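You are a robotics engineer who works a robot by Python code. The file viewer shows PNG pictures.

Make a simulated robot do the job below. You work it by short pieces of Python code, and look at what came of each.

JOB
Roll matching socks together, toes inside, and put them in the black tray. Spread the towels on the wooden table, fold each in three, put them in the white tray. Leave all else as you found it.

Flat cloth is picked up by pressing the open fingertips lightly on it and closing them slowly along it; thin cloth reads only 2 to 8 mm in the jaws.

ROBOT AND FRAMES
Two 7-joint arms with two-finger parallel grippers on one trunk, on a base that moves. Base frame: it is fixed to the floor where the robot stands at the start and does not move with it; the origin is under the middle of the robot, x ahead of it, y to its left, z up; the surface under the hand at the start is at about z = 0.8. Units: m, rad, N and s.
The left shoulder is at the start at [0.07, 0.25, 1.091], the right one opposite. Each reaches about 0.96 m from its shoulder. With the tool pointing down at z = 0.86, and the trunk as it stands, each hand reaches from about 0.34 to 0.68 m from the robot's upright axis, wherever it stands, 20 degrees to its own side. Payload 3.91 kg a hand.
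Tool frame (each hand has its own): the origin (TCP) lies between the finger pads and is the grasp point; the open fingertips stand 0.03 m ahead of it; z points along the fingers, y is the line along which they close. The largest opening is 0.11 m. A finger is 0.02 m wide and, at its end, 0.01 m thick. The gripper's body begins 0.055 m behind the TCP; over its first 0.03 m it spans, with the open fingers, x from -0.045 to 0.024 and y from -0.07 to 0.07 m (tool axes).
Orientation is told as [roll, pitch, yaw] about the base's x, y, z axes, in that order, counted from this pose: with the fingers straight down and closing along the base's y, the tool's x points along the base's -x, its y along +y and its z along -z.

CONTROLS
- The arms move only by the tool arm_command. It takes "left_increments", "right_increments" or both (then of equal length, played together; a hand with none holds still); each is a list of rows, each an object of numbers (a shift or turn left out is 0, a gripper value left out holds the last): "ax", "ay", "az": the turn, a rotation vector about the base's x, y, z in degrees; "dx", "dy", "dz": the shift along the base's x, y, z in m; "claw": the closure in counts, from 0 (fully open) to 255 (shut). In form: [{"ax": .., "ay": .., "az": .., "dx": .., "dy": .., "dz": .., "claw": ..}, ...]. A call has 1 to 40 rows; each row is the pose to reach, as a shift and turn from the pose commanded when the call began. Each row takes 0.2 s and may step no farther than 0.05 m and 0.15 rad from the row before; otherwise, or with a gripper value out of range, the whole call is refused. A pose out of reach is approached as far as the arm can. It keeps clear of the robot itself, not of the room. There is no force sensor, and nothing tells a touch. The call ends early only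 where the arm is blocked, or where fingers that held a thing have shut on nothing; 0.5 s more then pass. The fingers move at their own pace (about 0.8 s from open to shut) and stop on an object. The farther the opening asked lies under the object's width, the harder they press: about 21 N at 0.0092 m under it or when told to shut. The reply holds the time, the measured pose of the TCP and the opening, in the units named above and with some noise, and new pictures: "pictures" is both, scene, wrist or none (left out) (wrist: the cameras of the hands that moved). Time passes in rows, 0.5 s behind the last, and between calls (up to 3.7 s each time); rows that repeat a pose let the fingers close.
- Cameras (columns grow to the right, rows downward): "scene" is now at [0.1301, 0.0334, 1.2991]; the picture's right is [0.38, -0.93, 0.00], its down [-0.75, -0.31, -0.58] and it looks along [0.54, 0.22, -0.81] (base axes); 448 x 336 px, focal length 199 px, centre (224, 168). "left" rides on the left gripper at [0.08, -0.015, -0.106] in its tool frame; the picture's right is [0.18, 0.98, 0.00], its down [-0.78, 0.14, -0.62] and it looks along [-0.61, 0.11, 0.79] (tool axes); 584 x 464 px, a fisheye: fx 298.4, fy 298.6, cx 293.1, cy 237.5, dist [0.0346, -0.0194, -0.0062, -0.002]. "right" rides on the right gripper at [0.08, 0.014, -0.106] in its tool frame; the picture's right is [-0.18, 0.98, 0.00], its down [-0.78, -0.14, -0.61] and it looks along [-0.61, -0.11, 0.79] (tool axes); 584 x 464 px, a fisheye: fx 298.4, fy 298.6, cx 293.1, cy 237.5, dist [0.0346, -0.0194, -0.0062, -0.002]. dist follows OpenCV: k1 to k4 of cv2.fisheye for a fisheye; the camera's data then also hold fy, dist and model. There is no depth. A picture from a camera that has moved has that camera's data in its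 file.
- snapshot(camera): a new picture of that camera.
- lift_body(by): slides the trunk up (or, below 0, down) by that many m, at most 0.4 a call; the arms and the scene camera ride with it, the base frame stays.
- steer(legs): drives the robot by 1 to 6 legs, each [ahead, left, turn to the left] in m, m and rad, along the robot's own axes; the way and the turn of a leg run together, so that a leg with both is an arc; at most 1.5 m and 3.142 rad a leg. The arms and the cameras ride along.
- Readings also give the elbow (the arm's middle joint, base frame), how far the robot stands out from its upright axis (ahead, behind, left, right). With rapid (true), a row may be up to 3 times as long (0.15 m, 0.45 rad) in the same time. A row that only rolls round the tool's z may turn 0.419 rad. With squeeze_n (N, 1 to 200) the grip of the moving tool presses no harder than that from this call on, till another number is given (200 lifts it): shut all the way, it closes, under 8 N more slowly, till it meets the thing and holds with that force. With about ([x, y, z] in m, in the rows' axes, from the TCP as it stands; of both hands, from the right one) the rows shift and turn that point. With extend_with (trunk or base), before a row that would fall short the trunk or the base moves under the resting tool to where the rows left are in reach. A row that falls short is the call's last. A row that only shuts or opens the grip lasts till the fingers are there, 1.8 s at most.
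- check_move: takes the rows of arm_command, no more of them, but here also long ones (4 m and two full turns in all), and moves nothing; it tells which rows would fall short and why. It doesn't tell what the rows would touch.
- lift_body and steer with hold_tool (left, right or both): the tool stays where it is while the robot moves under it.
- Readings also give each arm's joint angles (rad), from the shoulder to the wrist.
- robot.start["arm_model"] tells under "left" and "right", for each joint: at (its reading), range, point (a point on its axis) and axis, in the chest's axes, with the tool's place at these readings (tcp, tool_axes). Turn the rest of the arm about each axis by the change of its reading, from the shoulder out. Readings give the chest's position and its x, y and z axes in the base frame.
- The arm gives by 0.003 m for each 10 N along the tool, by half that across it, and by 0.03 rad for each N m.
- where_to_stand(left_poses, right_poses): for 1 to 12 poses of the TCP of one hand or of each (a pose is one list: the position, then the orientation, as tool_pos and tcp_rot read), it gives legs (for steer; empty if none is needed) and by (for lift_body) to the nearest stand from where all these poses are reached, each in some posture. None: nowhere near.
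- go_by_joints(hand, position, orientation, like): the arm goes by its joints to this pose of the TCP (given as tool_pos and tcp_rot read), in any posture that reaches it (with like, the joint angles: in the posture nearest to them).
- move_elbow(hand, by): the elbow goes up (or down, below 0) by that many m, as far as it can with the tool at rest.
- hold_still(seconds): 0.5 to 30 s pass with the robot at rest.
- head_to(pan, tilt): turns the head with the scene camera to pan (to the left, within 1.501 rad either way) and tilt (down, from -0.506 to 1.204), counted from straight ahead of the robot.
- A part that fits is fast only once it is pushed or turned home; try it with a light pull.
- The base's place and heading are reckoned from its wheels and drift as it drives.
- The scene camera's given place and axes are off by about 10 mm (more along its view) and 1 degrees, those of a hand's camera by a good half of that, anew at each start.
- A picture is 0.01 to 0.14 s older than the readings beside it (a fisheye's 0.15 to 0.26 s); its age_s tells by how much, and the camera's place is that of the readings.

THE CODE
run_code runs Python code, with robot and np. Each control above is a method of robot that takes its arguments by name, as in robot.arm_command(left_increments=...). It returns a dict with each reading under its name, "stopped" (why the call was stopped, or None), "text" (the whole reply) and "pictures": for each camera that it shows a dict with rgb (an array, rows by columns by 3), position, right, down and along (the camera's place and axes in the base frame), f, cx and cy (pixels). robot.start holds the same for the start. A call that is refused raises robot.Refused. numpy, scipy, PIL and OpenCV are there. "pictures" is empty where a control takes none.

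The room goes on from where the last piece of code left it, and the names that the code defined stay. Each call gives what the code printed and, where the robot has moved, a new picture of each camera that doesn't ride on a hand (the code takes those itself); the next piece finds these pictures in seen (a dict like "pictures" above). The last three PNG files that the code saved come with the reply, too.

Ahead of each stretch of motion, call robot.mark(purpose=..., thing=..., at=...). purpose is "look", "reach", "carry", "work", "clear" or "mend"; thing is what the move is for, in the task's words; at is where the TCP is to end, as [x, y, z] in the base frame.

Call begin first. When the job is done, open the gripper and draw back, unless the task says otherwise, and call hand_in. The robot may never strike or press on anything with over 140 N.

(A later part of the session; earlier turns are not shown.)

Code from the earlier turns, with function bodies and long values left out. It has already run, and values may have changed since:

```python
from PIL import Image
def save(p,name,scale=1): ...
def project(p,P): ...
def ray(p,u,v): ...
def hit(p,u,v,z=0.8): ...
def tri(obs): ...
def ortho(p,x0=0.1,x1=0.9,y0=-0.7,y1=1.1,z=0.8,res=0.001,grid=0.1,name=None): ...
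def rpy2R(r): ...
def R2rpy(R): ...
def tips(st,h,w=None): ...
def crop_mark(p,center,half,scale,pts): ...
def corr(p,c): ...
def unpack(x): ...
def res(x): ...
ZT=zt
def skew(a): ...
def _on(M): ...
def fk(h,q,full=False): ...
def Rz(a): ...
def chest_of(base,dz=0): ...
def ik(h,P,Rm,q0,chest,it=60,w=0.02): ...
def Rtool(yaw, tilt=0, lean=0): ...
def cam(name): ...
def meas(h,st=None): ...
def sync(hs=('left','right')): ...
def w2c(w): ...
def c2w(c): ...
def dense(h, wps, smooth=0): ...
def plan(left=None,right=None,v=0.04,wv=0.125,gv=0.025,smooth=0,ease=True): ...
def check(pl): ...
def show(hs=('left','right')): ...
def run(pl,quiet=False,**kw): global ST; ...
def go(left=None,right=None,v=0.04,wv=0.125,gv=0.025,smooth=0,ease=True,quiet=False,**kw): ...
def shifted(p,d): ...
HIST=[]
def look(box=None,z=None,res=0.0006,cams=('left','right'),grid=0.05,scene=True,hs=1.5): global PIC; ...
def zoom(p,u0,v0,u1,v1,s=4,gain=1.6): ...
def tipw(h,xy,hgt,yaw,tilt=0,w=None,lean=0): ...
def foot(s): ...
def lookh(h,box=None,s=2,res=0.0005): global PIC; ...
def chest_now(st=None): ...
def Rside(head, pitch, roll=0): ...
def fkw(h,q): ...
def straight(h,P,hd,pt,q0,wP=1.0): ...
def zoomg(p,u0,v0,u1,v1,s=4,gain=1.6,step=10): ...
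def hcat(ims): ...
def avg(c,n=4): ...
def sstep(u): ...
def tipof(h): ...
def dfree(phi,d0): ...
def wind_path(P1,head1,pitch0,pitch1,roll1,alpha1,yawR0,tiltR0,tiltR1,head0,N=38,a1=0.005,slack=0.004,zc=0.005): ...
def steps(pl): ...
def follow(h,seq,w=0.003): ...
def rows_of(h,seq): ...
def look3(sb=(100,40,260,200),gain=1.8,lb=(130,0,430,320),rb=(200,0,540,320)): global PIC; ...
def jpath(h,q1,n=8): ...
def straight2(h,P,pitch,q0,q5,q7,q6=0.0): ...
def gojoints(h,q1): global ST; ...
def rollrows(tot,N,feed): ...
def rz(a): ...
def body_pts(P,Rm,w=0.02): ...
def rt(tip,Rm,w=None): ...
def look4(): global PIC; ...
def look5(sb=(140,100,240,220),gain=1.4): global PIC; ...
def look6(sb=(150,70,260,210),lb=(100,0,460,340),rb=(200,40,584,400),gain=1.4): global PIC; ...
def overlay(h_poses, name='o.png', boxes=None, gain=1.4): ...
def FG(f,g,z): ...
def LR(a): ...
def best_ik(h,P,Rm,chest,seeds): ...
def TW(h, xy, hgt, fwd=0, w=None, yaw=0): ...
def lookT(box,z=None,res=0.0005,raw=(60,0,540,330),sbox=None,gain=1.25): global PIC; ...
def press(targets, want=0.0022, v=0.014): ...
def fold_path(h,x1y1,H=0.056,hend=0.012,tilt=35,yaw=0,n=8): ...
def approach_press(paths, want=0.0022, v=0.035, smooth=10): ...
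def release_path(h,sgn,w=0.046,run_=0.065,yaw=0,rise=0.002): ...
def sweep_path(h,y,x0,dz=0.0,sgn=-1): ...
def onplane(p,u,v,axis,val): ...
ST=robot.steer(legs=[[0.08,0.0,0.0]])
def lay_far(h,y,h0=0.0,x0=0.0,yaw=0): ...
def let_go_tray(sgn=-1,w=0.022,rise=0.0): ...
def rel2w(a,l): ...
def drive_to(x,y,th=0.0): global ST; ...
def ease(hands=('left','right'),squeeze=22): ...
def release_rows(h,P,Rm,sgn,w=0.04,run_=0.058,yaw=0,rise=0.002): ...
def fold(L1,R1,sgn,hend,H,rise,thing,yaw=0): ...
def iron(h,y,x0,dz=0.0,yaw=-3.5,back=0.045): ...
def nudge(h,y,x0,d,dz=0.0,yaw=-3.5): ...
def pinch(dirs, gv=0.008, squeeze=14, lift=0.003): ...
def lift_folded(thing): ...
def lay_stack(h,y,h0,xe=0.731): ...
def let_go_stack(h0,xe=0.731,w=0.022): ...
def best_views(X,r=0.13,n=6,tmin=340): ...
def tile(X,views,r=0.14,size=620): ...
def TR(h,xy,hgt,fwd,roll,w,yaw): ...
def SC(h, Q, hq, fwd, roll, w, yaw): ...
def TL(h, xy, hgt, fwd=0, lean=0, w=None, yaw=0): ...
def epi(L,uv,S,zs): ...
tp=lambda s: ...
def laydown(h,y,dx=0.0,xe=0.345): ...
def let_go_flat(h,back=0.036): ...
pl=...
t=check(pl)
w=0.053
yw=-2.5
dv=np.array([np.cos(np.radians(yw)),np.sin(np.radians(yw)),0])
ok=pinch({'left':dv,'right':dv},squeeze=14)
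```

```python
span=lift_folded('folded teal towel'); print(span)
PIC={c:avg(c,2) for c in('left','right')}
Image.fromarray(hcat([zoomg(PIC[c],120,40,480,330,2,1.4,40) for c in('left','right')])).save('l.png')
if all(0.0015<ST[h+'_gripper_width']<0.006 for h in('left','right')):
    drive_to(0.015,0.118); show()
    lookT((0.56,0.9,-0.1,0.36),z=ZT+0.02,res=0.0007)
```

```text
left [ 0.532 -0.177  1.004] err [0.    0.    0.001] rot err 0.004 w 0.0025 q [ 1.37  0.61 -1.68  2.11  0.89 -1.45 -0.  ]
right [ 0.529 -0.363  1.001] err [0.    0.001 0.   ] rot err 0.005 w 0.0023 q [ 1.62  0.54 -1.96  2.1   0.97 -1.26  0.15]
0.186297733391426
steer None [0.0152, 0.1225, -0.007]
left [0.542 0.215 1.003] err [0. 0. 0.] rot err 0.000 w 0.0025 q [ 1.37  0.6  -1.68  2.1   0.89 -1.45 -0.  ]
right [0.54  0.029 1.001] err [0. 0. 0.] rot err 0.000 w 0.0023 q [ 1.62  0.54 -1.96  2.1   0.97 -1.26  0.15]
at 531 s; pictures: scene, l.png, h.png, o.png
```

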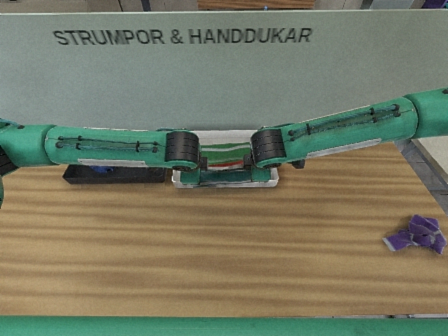

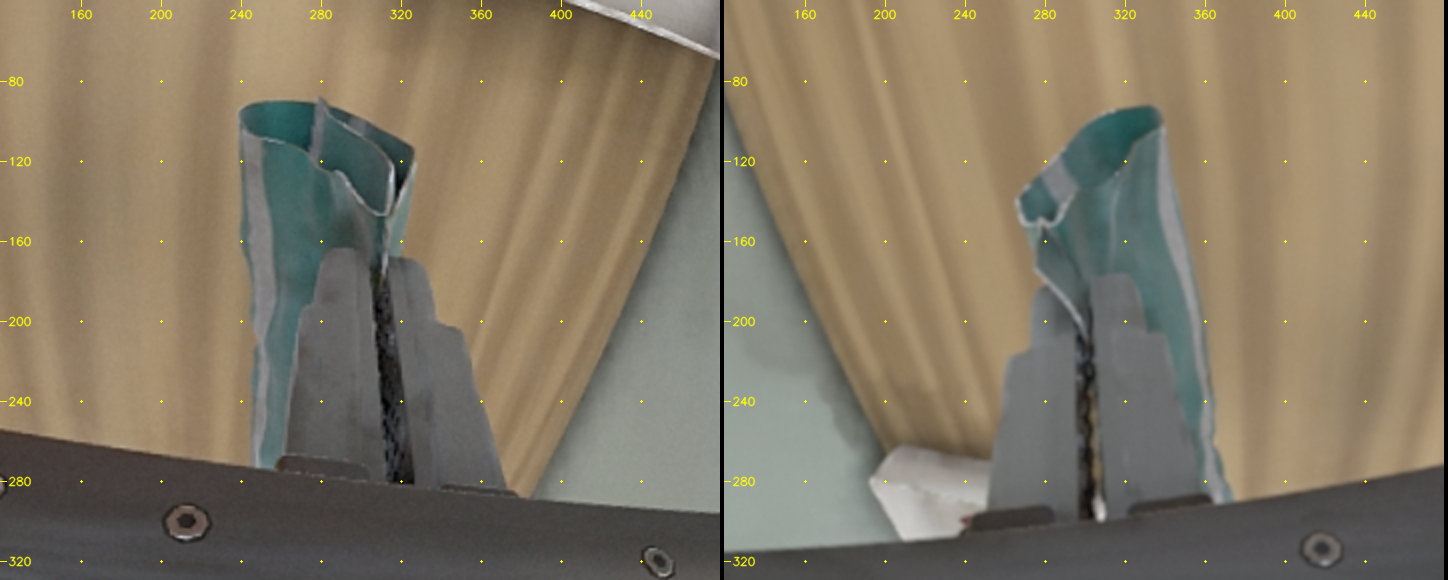

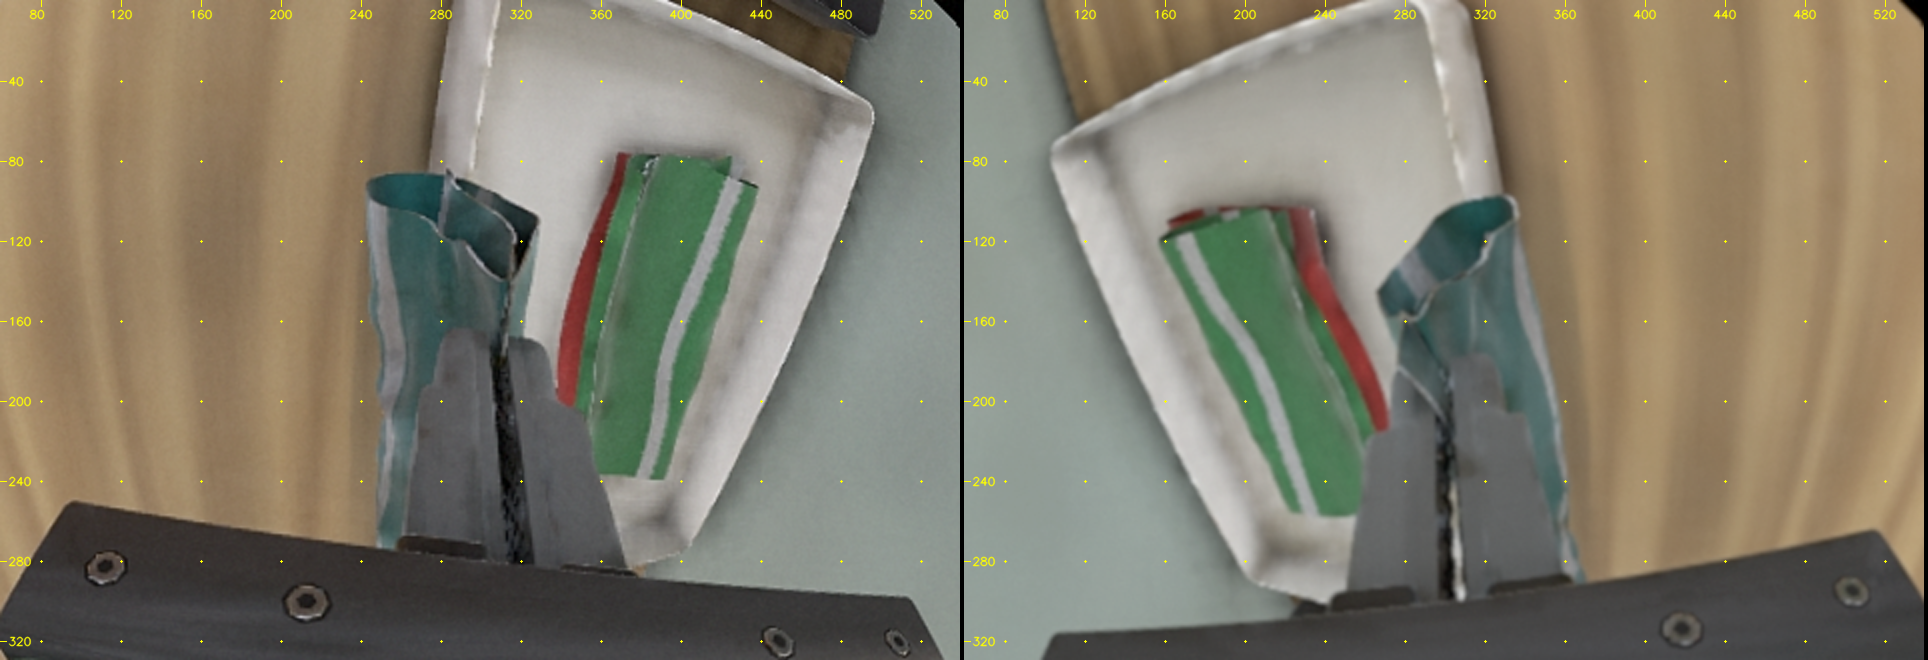

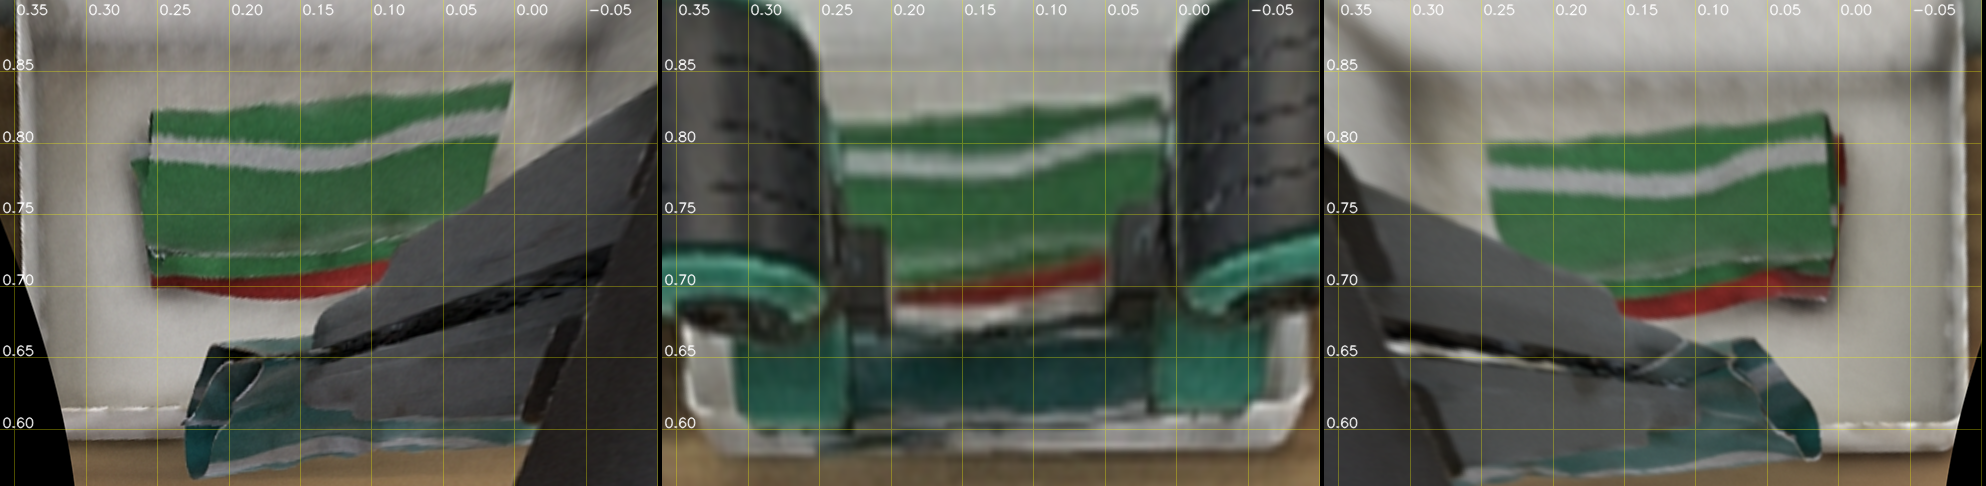

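```python
L=PIC['left']; R=PIC['right']
for n,o in(('farL',[(L,438,91),(R,225,255)]),('farR',[(L,391,238),(R,157,119)]),('stripeR',[(L,382,238),(R,171,116)]),('stripeL',[(L,426,88),(R,233,255)])):
    X,e=tri(o); print(n,X.round(3),np.round(e,4))
h0=0.026; yc=0.131
pl=plan(left=lay_stack('left',yc+span/2,h0,0.736),right=lay_stack('right',yc-span/2,h0,0.731),v=0.027,smooth=8); t=check(pl); print(t[:300])
if 'every row is in reach' in t:
    robot.mark(purpose='carry',thing='folded teal towel',at=[0.717,yc-span/2,0.87])
    run(pl); lookT((0.56,0.9,-0.1,0.36),z=ZT+0.035,res=0.0007)
```

```text
farL [0.811 0.256 0.819] [0.008 0.008]
farR [0.83  0.009 0.823] [0.006 0.006]
stripeR [0.809 0.011 0.819] [0.009 0.009]
stripeL [0.794 0.255 0.815] [0.006 0.006]
every row is in reach
left [0.721 0.222 0.872] err [-0.001 -0.002 -0.   ] rot err 0.004 w 0.0025 q [ 1.23  0.43 -1.72  1.42  0.79 -1.05 -0.3 ]
right [0.717 0.037 0.871] err [-0.    -0.001  0.001] rot err 0.003 w 0.0023 q [ 1.4   0.34 -1.99  1.41  0.91 -0.93 -0.14]
at 535 s; pictures: scene, h.png, o.png
```

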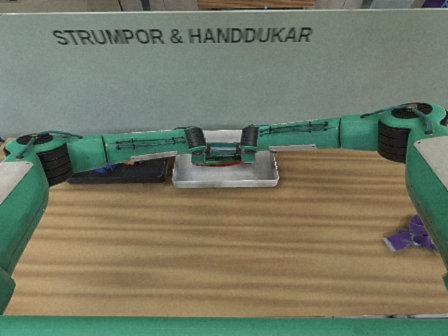

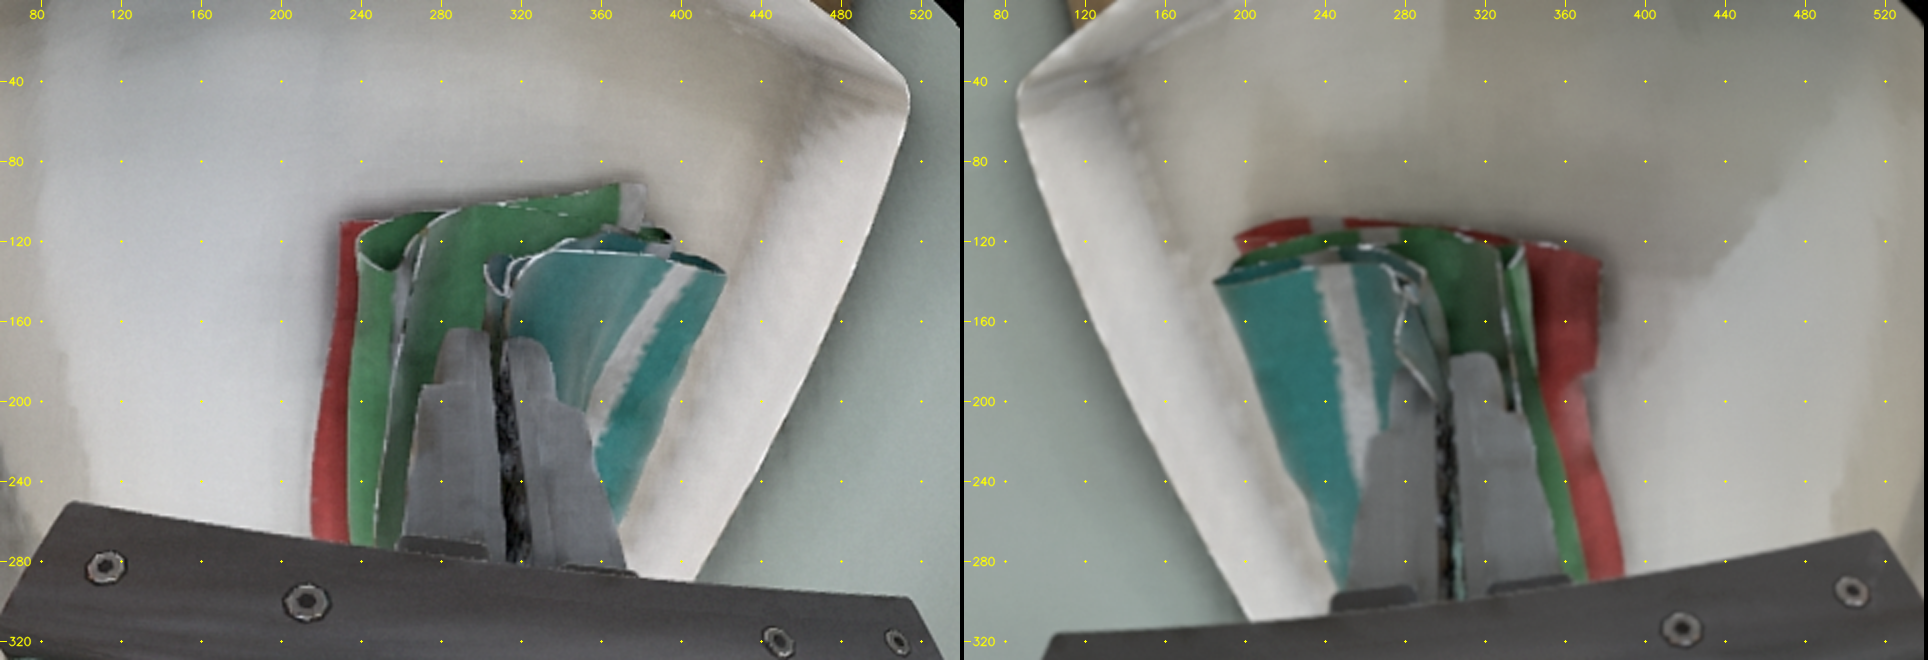

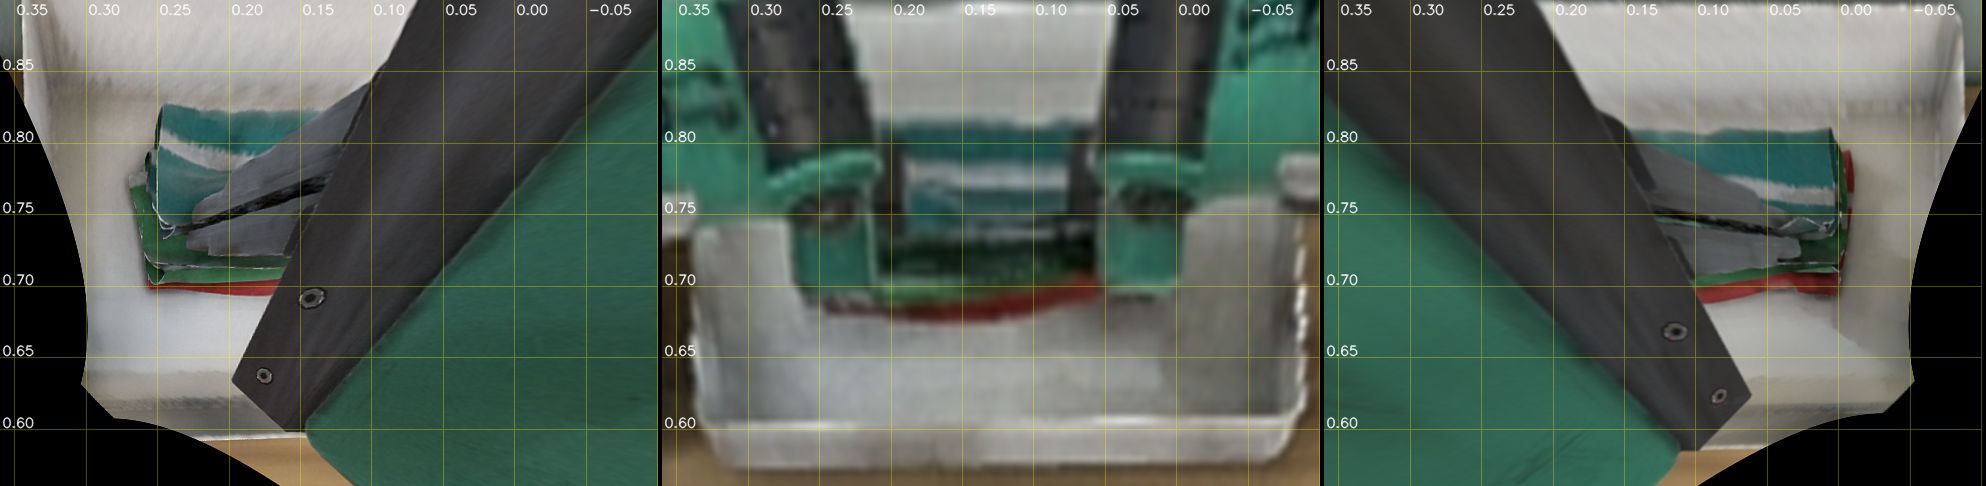

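```python
h0=0.023
pl={'left':let_go_stack(h0,0.736)['left'],'right':let_go_stack(h0,0.731)['right']}; t=check(pl); print(t[:200])
if 'every row is in reach' in t:
    robot.mark(purpose='clear',thing='folded teal towel',at=[0.637,yc-span/2,0.911])
    run(pl); lookT((0.56,0.9,-0.1,0.36),z=ZT+0.035,res=0.0007)
    Image.fromarray(hcat([zoomg(PIC['left'],320,70,560,310,4,1.3,20),zoomg(PIC['right'],60,90,300,330,4,1.3,20)])).save('h.png')
```

```text
every row is in reach
left [0.641 0.223 0.913] err [-0.001 -0.001 -0.   ] rot err 0.002 w 0.0214 q [ 1.29  0.51 -1.68  1.62  1.1  -1.26 -0.35]
right [0.637 0.036 0.912] err [ 0.    -0.002  0.001] rot err 0.004 w 0.0225 q [ 1.48  0.41 -1.96  1.6   1.23 -1.09 -0.24]
at 538 s; pictures: scene, o.png, h.png
```

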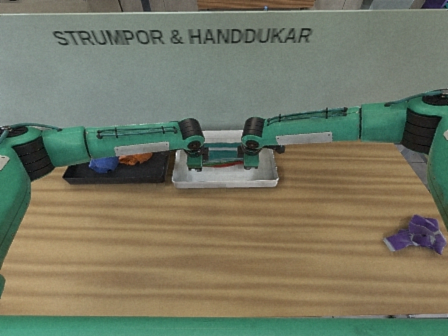

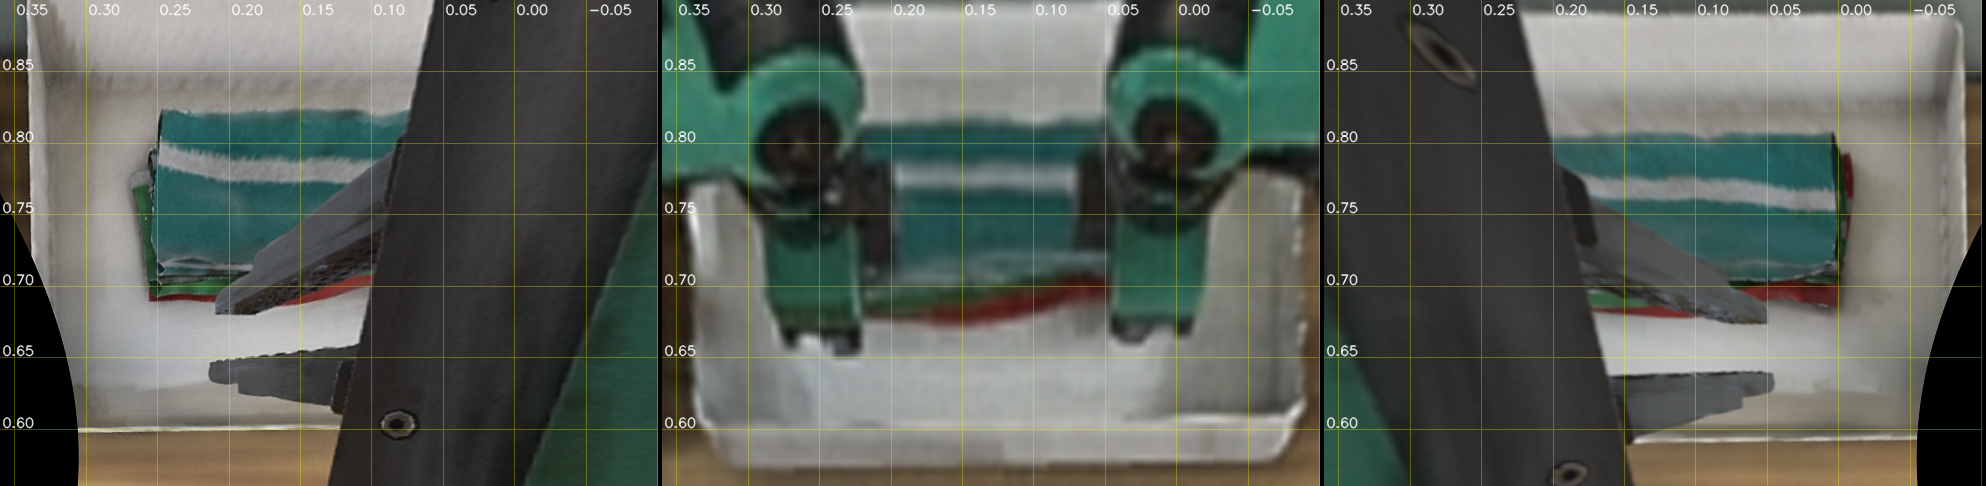

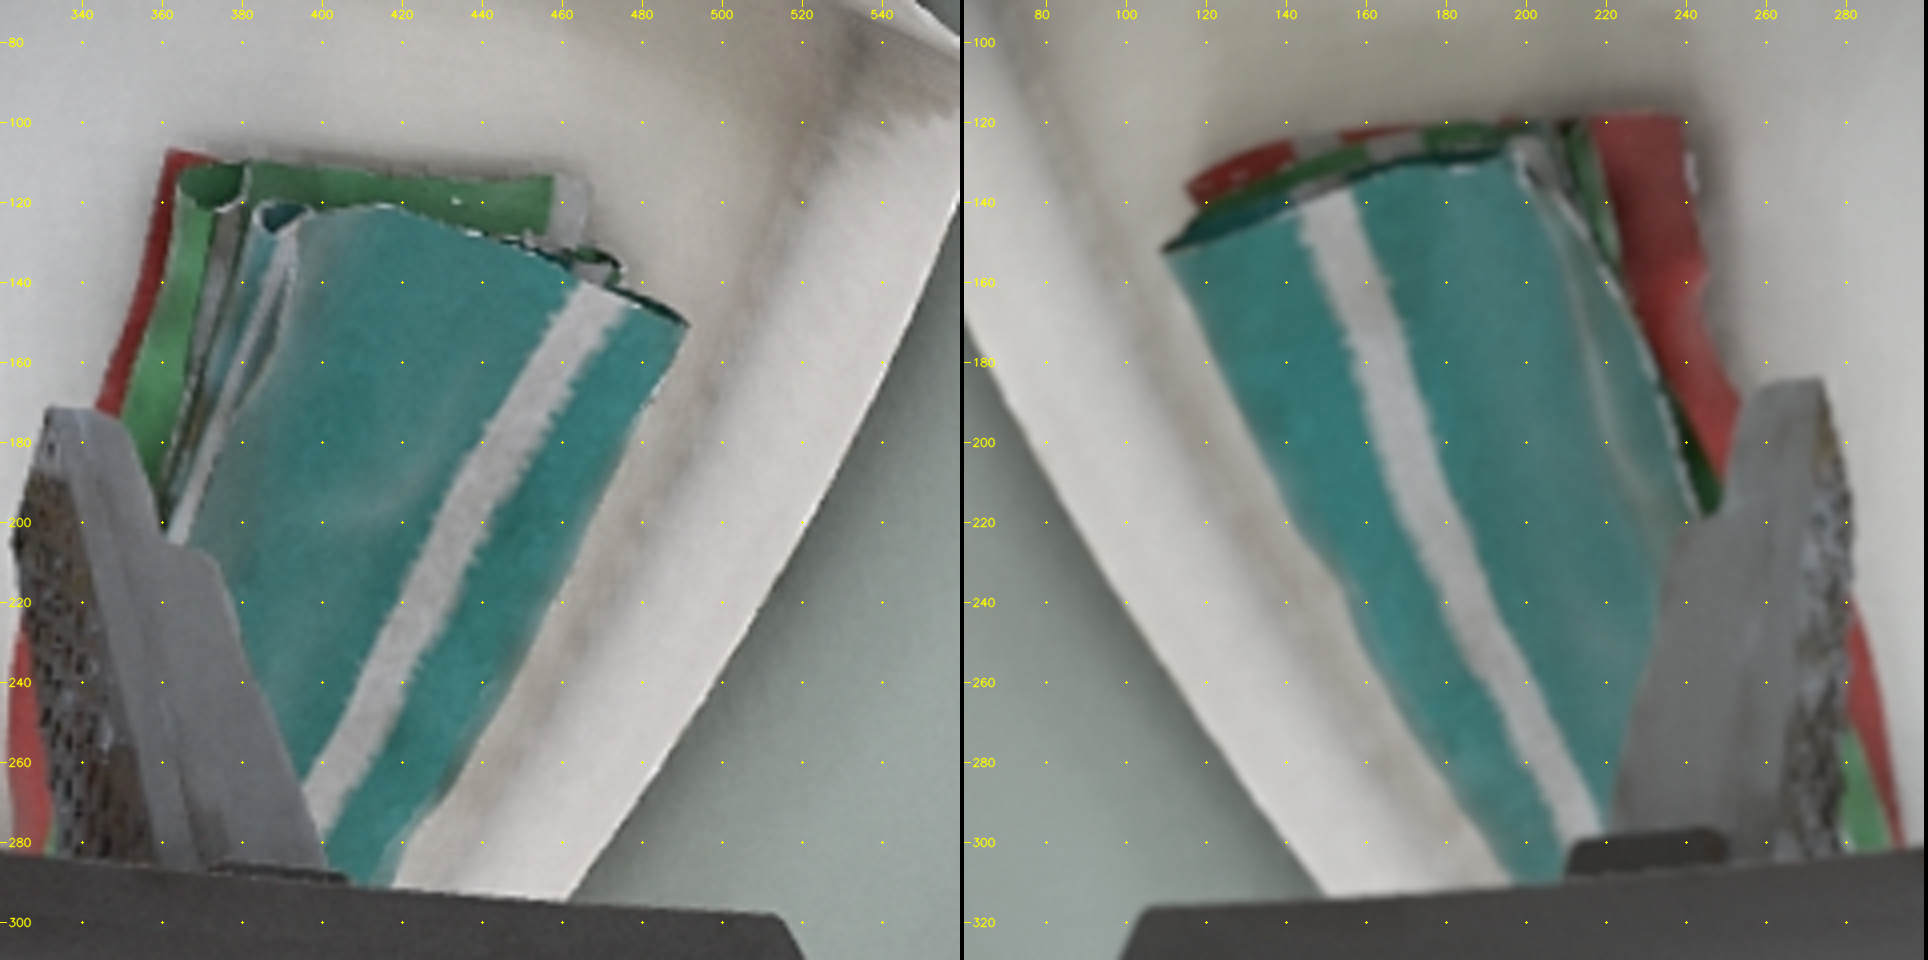

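```python
Xp=np.array([0.375,-0.425,0.815]); ims=[]
for i in range(len(HIST)-14,len(HIST)):
    st,p=HIST[i]
    for c in('right',):
        if c in p:
            uv=project(p[c],Xp); print(i,c,st['time'],p[c]['position'].round(3),uv.round(0))
```

```text
110 right 467.1 [ 0.635 -0.483  1.028] [-1000. -1000.]
111 right 474.6 [ 0.534 -0.552  1.062] [507. -15.]
112 right 474.6 [ 0.534 -0.552  1.062] [507. -15.]
113 right 481.2 [ 0.341 -0.124  1.086] [-1000. -1000.]
114 right 492.0 [ 0.617 -0.432  1.305] [563.  50.]
115 right 499.1 [ 0.262 -0.432  0.912] [211.  72.]
116 right 501.6 [ 0.324 -0.433  0.985] [220.  68.]
117 right 510.2 [ 0.592 -0.444  0.935] [439.  35.]
118 right 511.9 [ 0.63  -0.446  0.963] [-1000. -1000.]
119 right 519.8 [ 0.354 -0.431  0.941] [438.  45.]
120 right 525.4 [ 0.458 -0.436  0.934] [482.  44.]
121 right 530.2 [ 0.492 -0.047  1.088] [-1000. -1000.]
122 right 535.3 [ 0.663 -0.039  0.954] [-1000. -1000.]
123 right 538.3 [ 0.608 -0.04   1.006] [-1000. -1000.]
at 538 s; pictures: none, as the robot has not moved
```

```python
def vcat(ims):
    W=max(i.shape[1] for i in ims); return np.vstack([np.pad(i,((0,4),(0,W-i.shape[1]),(0,0))) for i in ims])
a=[zoomg(HIST[115][1]['right'],140,0,300,110,5,1.7,20),zoomg(HIST[116][1]['right'],140,0,300,110,5,1.7,20)]
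b=[zoomg(HIST[119][1]['right'],390,0,550,110,5,1.7,20),zoomg(HIST[120][1]['right'],410,0,570,110,5,1.7,20)]
Image.fromarray(vcat([hcat(a),hcat(b)])).save('r.png')
Image.fromarray(hcat([zoomg(HIST[112][1]['left'],90,170,190,270,9,1.6,10),zoomg(HIST[112][1]['scene'],265,200,340,265,12,1.6,10)])).save('l.png')
```

```text
at 538 s; pictures: r.png, l.png
```

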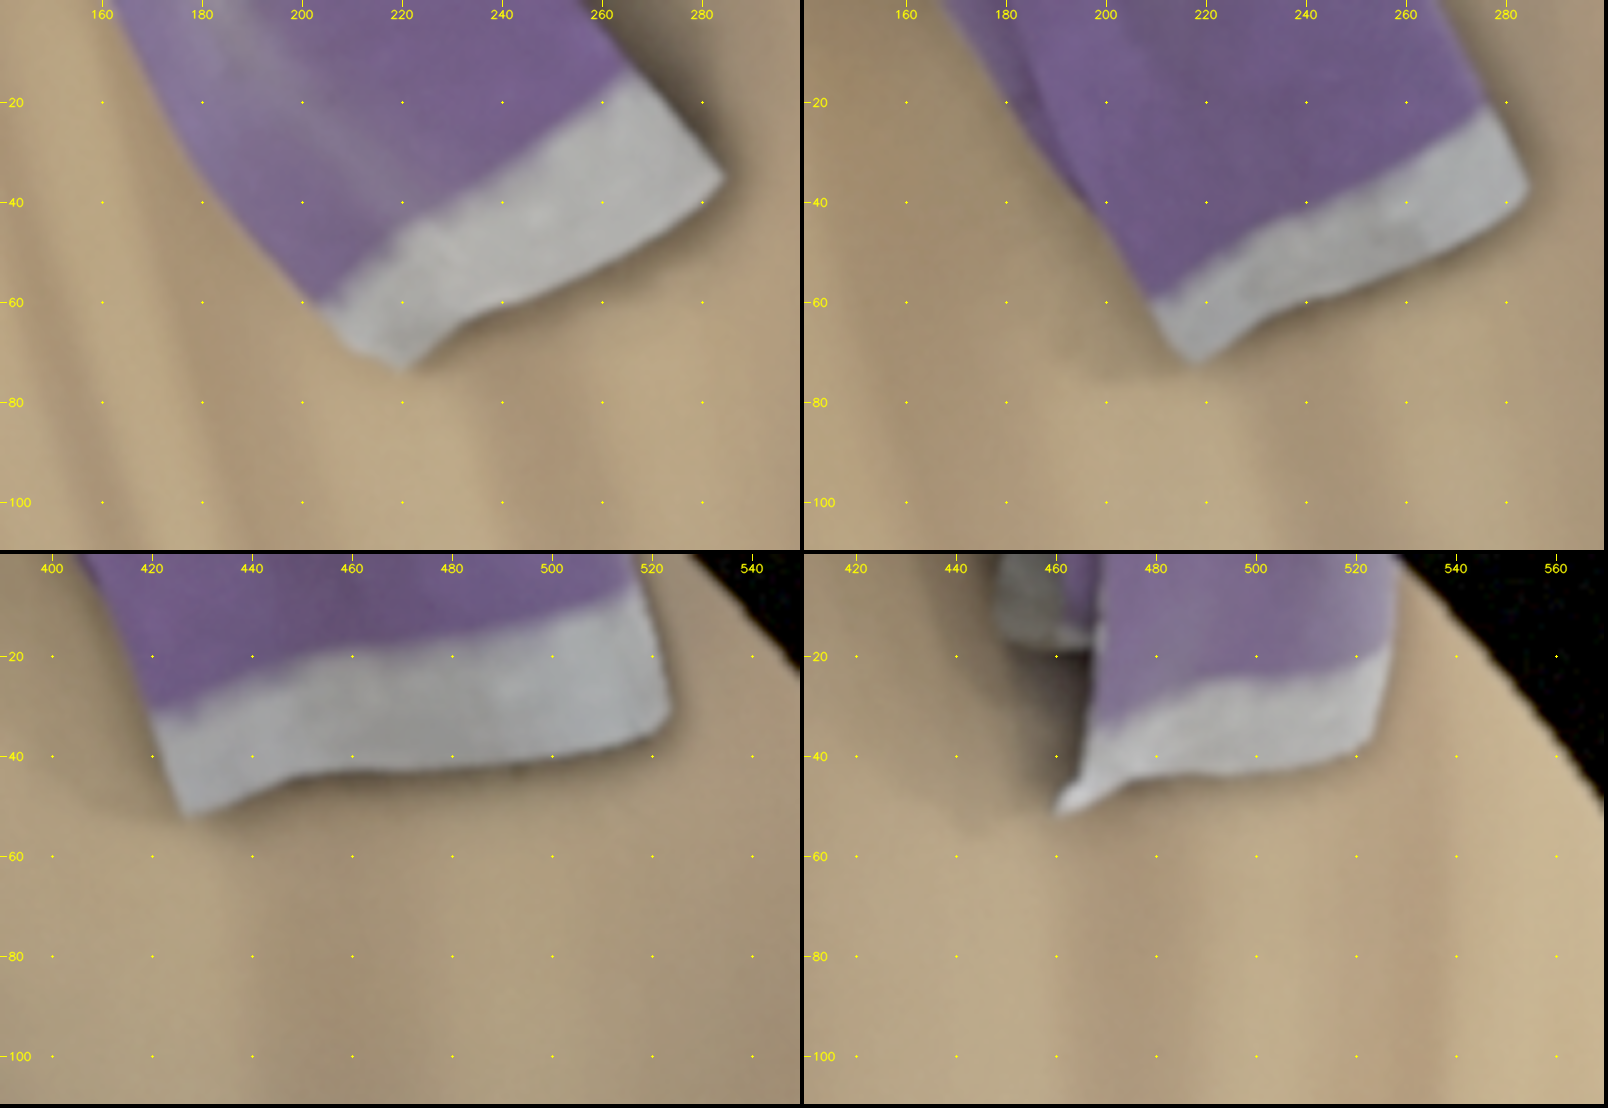

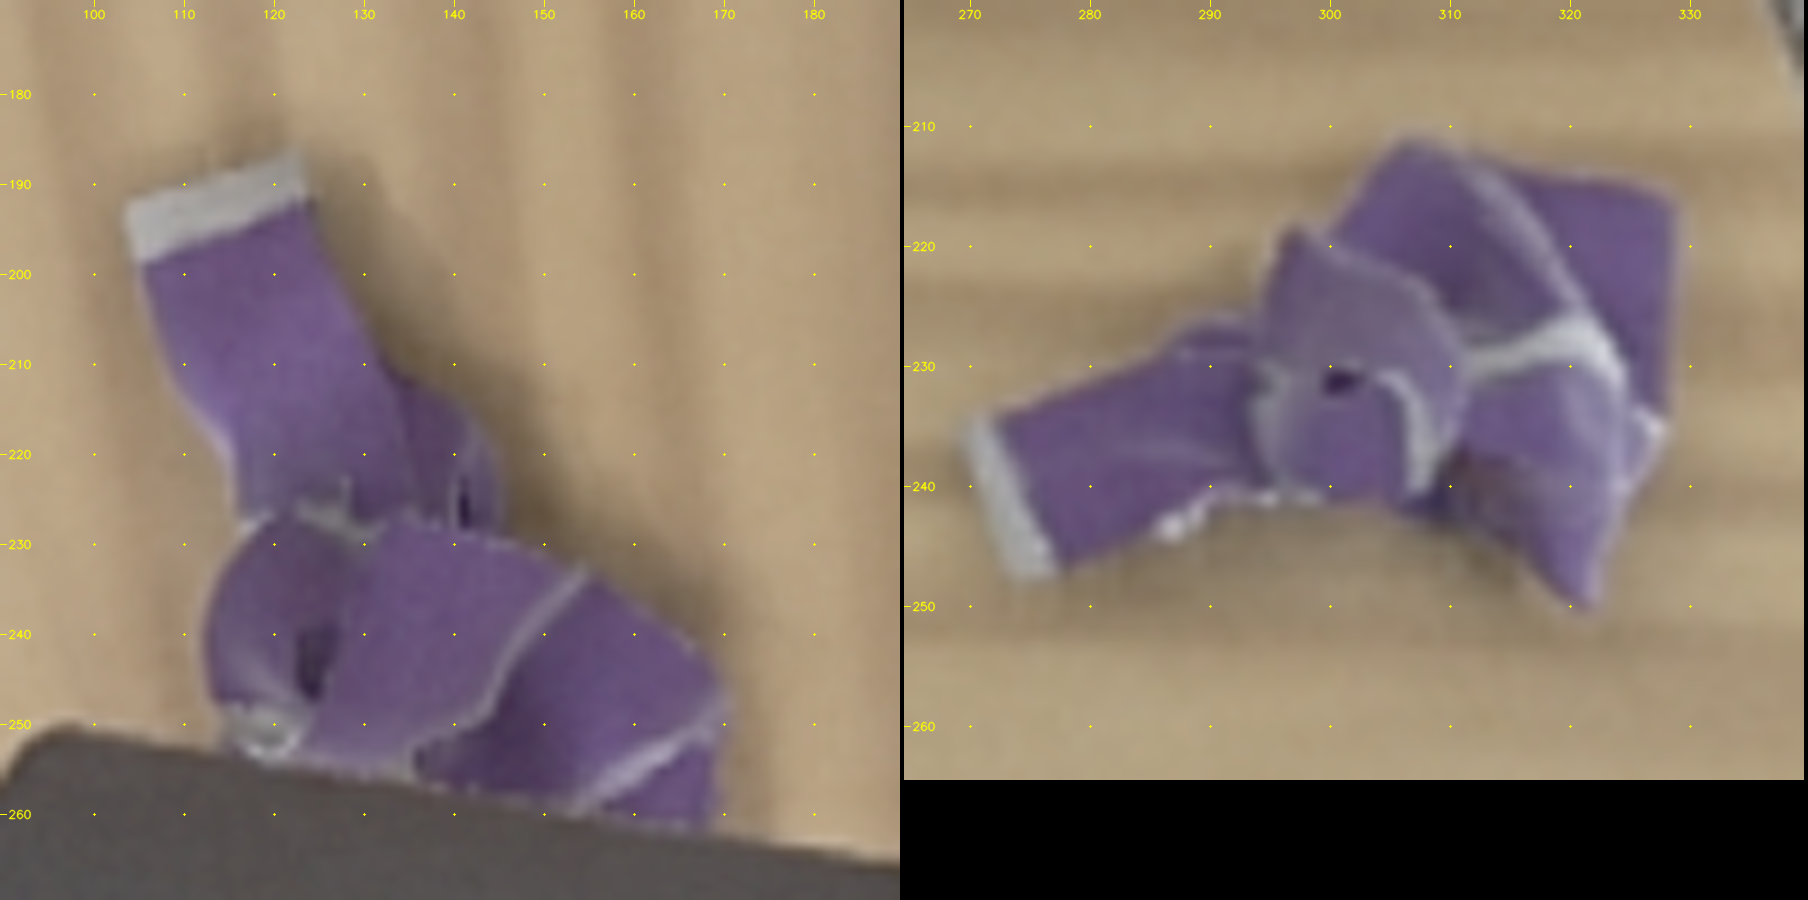

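```python
V=[HIST[i][1]['right'] for i in(115,116,119,120)]
for n,uv in (('A',[(220,74),(218,72.5),(427,52),(460,52)]),('Ain',[(203,60),(208.5,59),(420,31),(467,35)]),('kink',[(233,64),(231,63.5),(447,44.5),(475,44.5)]),('fold',[(284,35),(284.5,37),(523,33),(523,36)])):
    X,e=tri([(p,*q) for p,q in zip(V,uv)]); print(n,X.round(4),np.round(e,4),project(HIST[112][1]['left'],X).round(1),project(HIST[112][1]['scene'],X).round(1))
# the long edge, from views 119 and 120
for uv in((414,15),(408,1)):
    for z in(0.815,0.825,0.835,0.845):
        X=hit(V[2],*uv,z); print(uv,X.round(3),[project(p,X).round(0).tolist() for p in (V[0],V[1],V[3])])
```

```text
A [ 0.381 -0.422  0.805] [0.001 0.001 0.001 0.001] [118.3 188.7] [270.3 237. ]
Ain [ 0.381 -0.431  0.813] [0.001 0.001 0.001 0.002] [118.8 195. ] [273.5 236.1]
kink [ 0.372 -0.425  0.804] [0.001 0.001 0.001 0.001] [114.1 190.5] [271.7 239.8]
fold [ 0.338 -0.433  0.804] [0.002 0.002 0.001 0.003] [ 98.7 195.8] [275.5 250. ]
(414, 15) [ 0.383 -0.438  0.815] [[194.0, 51.0], [202.0, 51.0], [464.0, 16.0]]
(414, 15) [ 0.38  -0.437  0.825] [[181.0, 55.0], [200.0, 52.0], [482.0, 17.0]]
(414, 15) [ 0.378 -0.437  0.835] [[166.0, 61.0], [198.0, 53.0], [501.0, 20.0]]
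(414, 15) [ 0.376 -0.436  0.845] [[150.0, 68.0], [195.0, 54.0], [523.0, 24.0]]
(408, 1) [ 0.384 -0.444  0.815] [[189.0, 40.0], [197.0, 42.0], [459.0, 2.0]]
(408, 1) [ 0.382 -0.443  0.825] [[176.0, 45.0], [195.0, 43.0], [477.0, 4.0]]
(408, 1) [ 0.379 -0.442  0.835] [[162.0, 51.0], [193.0, 44.0], [497.0, 7.0]]
(408, 1) [ 0.377 -0.441  0.845] [[146.0, 58.0], [191.0, 46.0], [519.0, 12.0]]
at 538 s; pictures: none, as the robot has not moved
```

```python
b=ST['robot x, y, heading']
pl=plan(left=[TW('left',(0.56,b[1]+0.06),0.125,12,0.032,-10),TW('left',(0.41,b[1]-0.075),0.115,12,0.04,-40)],right=[TW('right',(0.56,b[1]-0.15),0.13,10,0.032),TL('right',(0.43,b[1]-0.345),0.15,4,0,0.04)],v=0.035,smooth=10); t=check(pl); print(t[:300])
if 'every row is in reach' in t:
    robot.mark(purpose='reach',thing='purple towel',at=[0.40,-0.36,0.945])
    run(pl); drive_to(0.015,-0.275); show()
    lookT((0.29,0.53,-0.70,-0.37),z=ZT+0.01,res=0.0005,raw=(60,0,540,330))
    Image.fromarray(hcat([zoomg(PIC['left'],160,80,460,330,3,1.6,20),zoomg(PIC['right'],180,100,440,330,4,1.6,20)])).save('h.png')
```

```text
every row is in reach
left [0.405 0.05  0.945] err [ 0.    -0.002  0.   ] rot err 0.007 w 0.0397 q [ 1.29  0.2  -1.79  2.04  1.   -1.39 -0.34]
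right [ 0.427 -0.225  0.979] err [-0.001 -0.002  0.001] rot err 0.008 w 0.0405 q [ 1.7   1.29 -2.12  2.28  1.23 -1.19 -0.52]
steer None [0.0198, -0.2787, 0.005]
left [ 0.407 -0.347  0.945] err [0. 0. 0.] rot err 0.000 w 0.0397 q [ 1.29  0.21 -1.79  2.05  1.   -1.39 -0.34]
right [ 0.433 -0.621  0.978] err [0. 0. 0.] rot err 0.000 w 0.0405 q [ 1.69  1.28 -2.12  2.29  1.23 -1.19 -0.52]
at 544 s; pictures: scene, o.png, h.png
```

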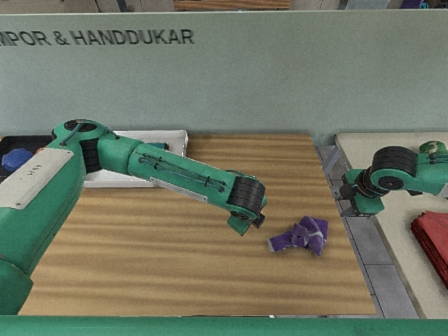

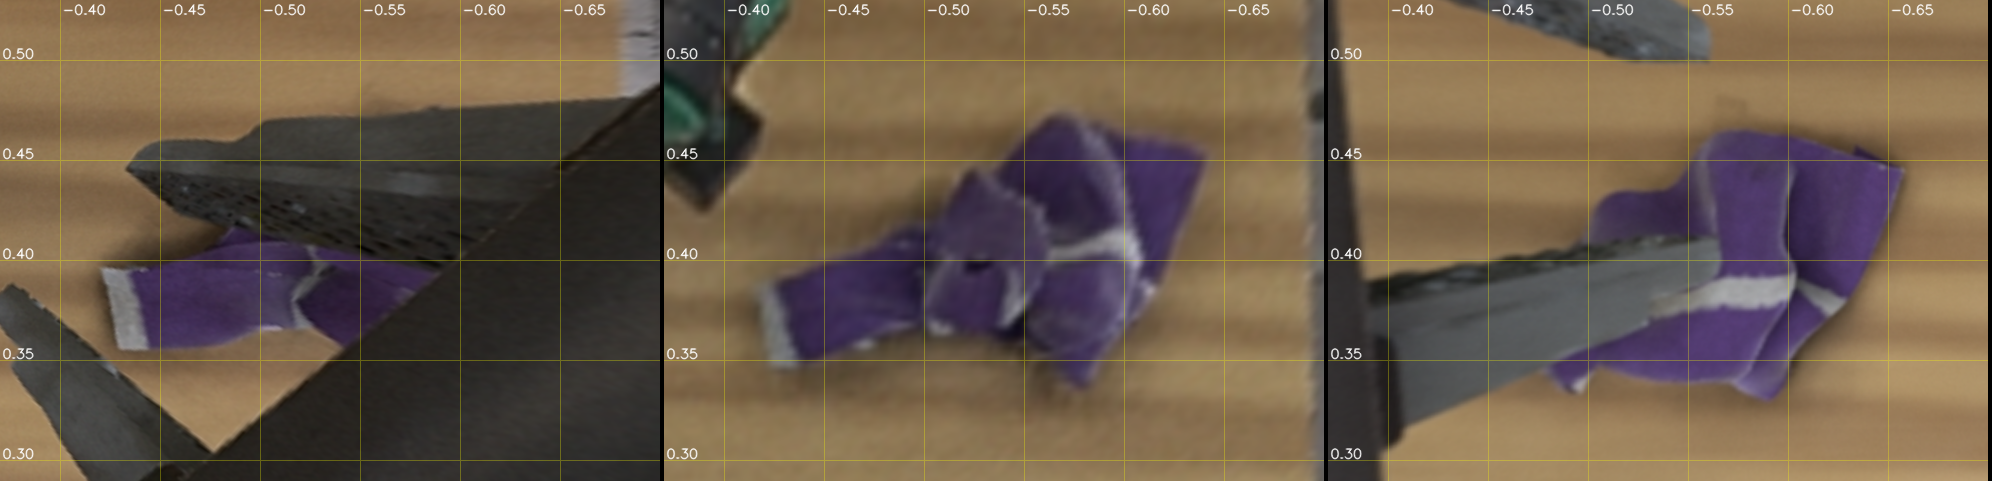

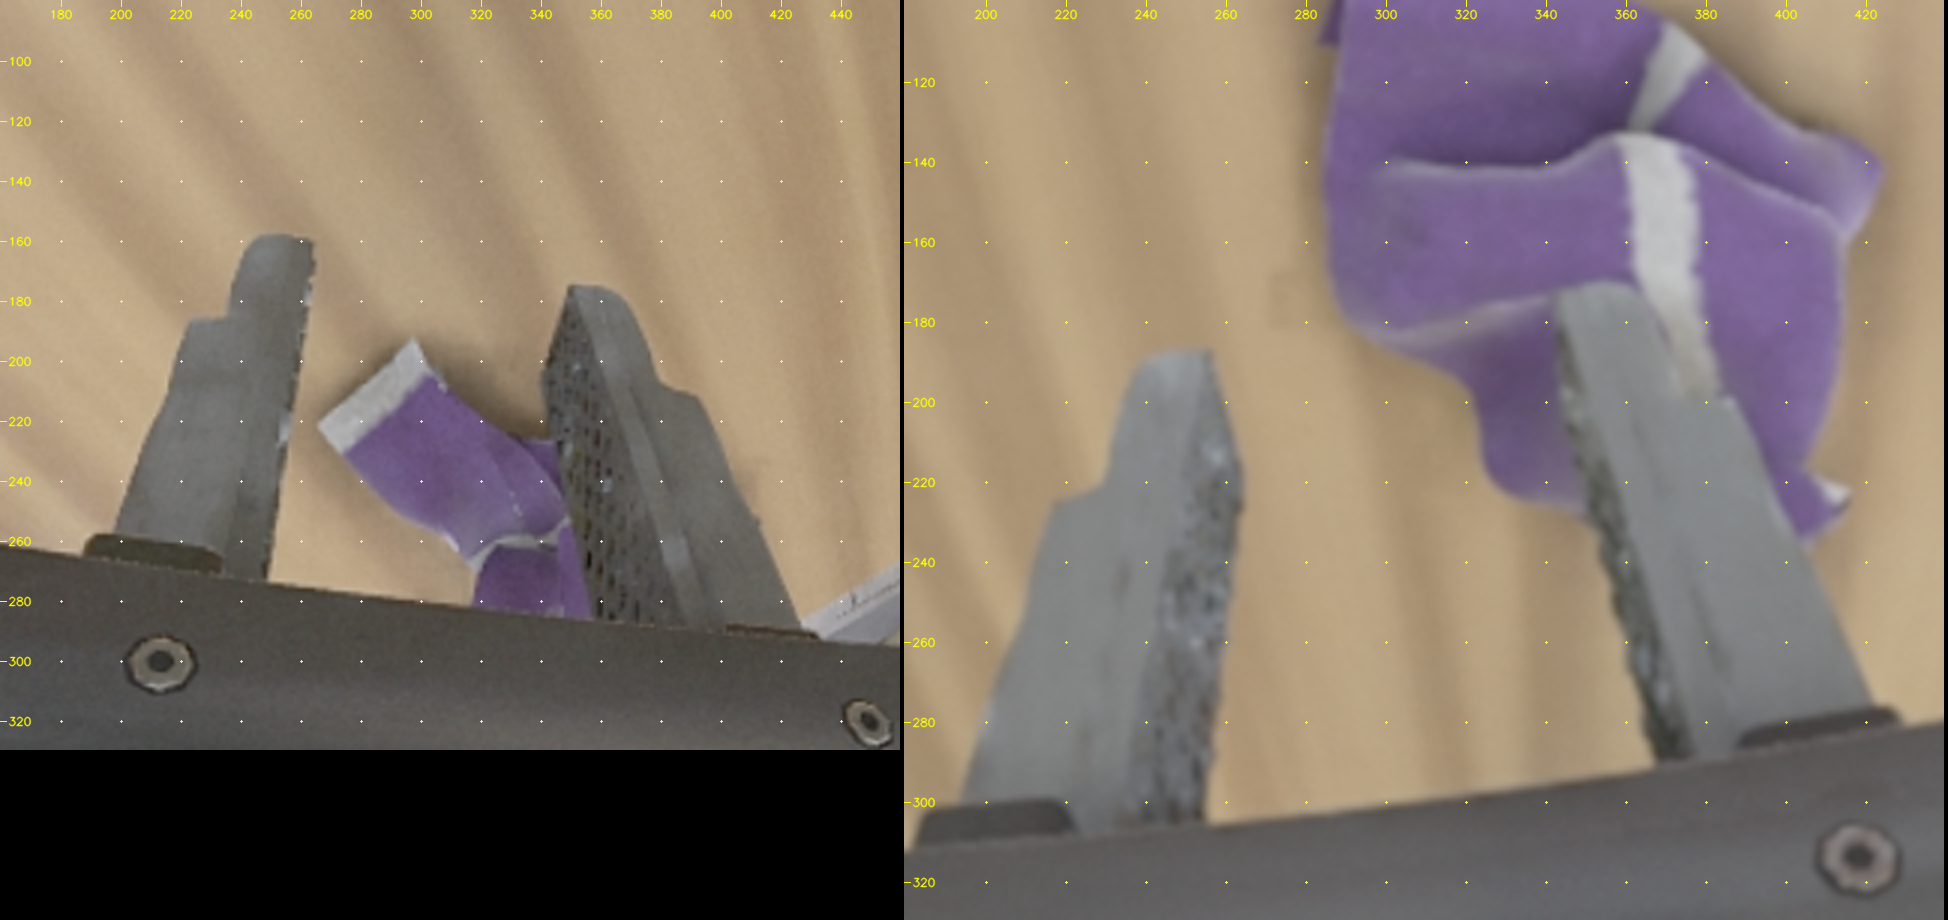

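```python
PIC={c:avg(c,5) for c in('scene','left','right')}; HIST.append((ST,PIC))
Image.fromarray(zoomg(PIC['right'],260,40,440,200,8,1.6,10)).save('r.png')
Image.fromarray(hcat([zoomg(PIC['left'],255,180,360,285,9,1.5,10),zoomg(PIC['scene'],262,205,337,265,12,1.6,10)])).save('l.png')
```

```text
at 544 s; pictures: r.png, l.png
```

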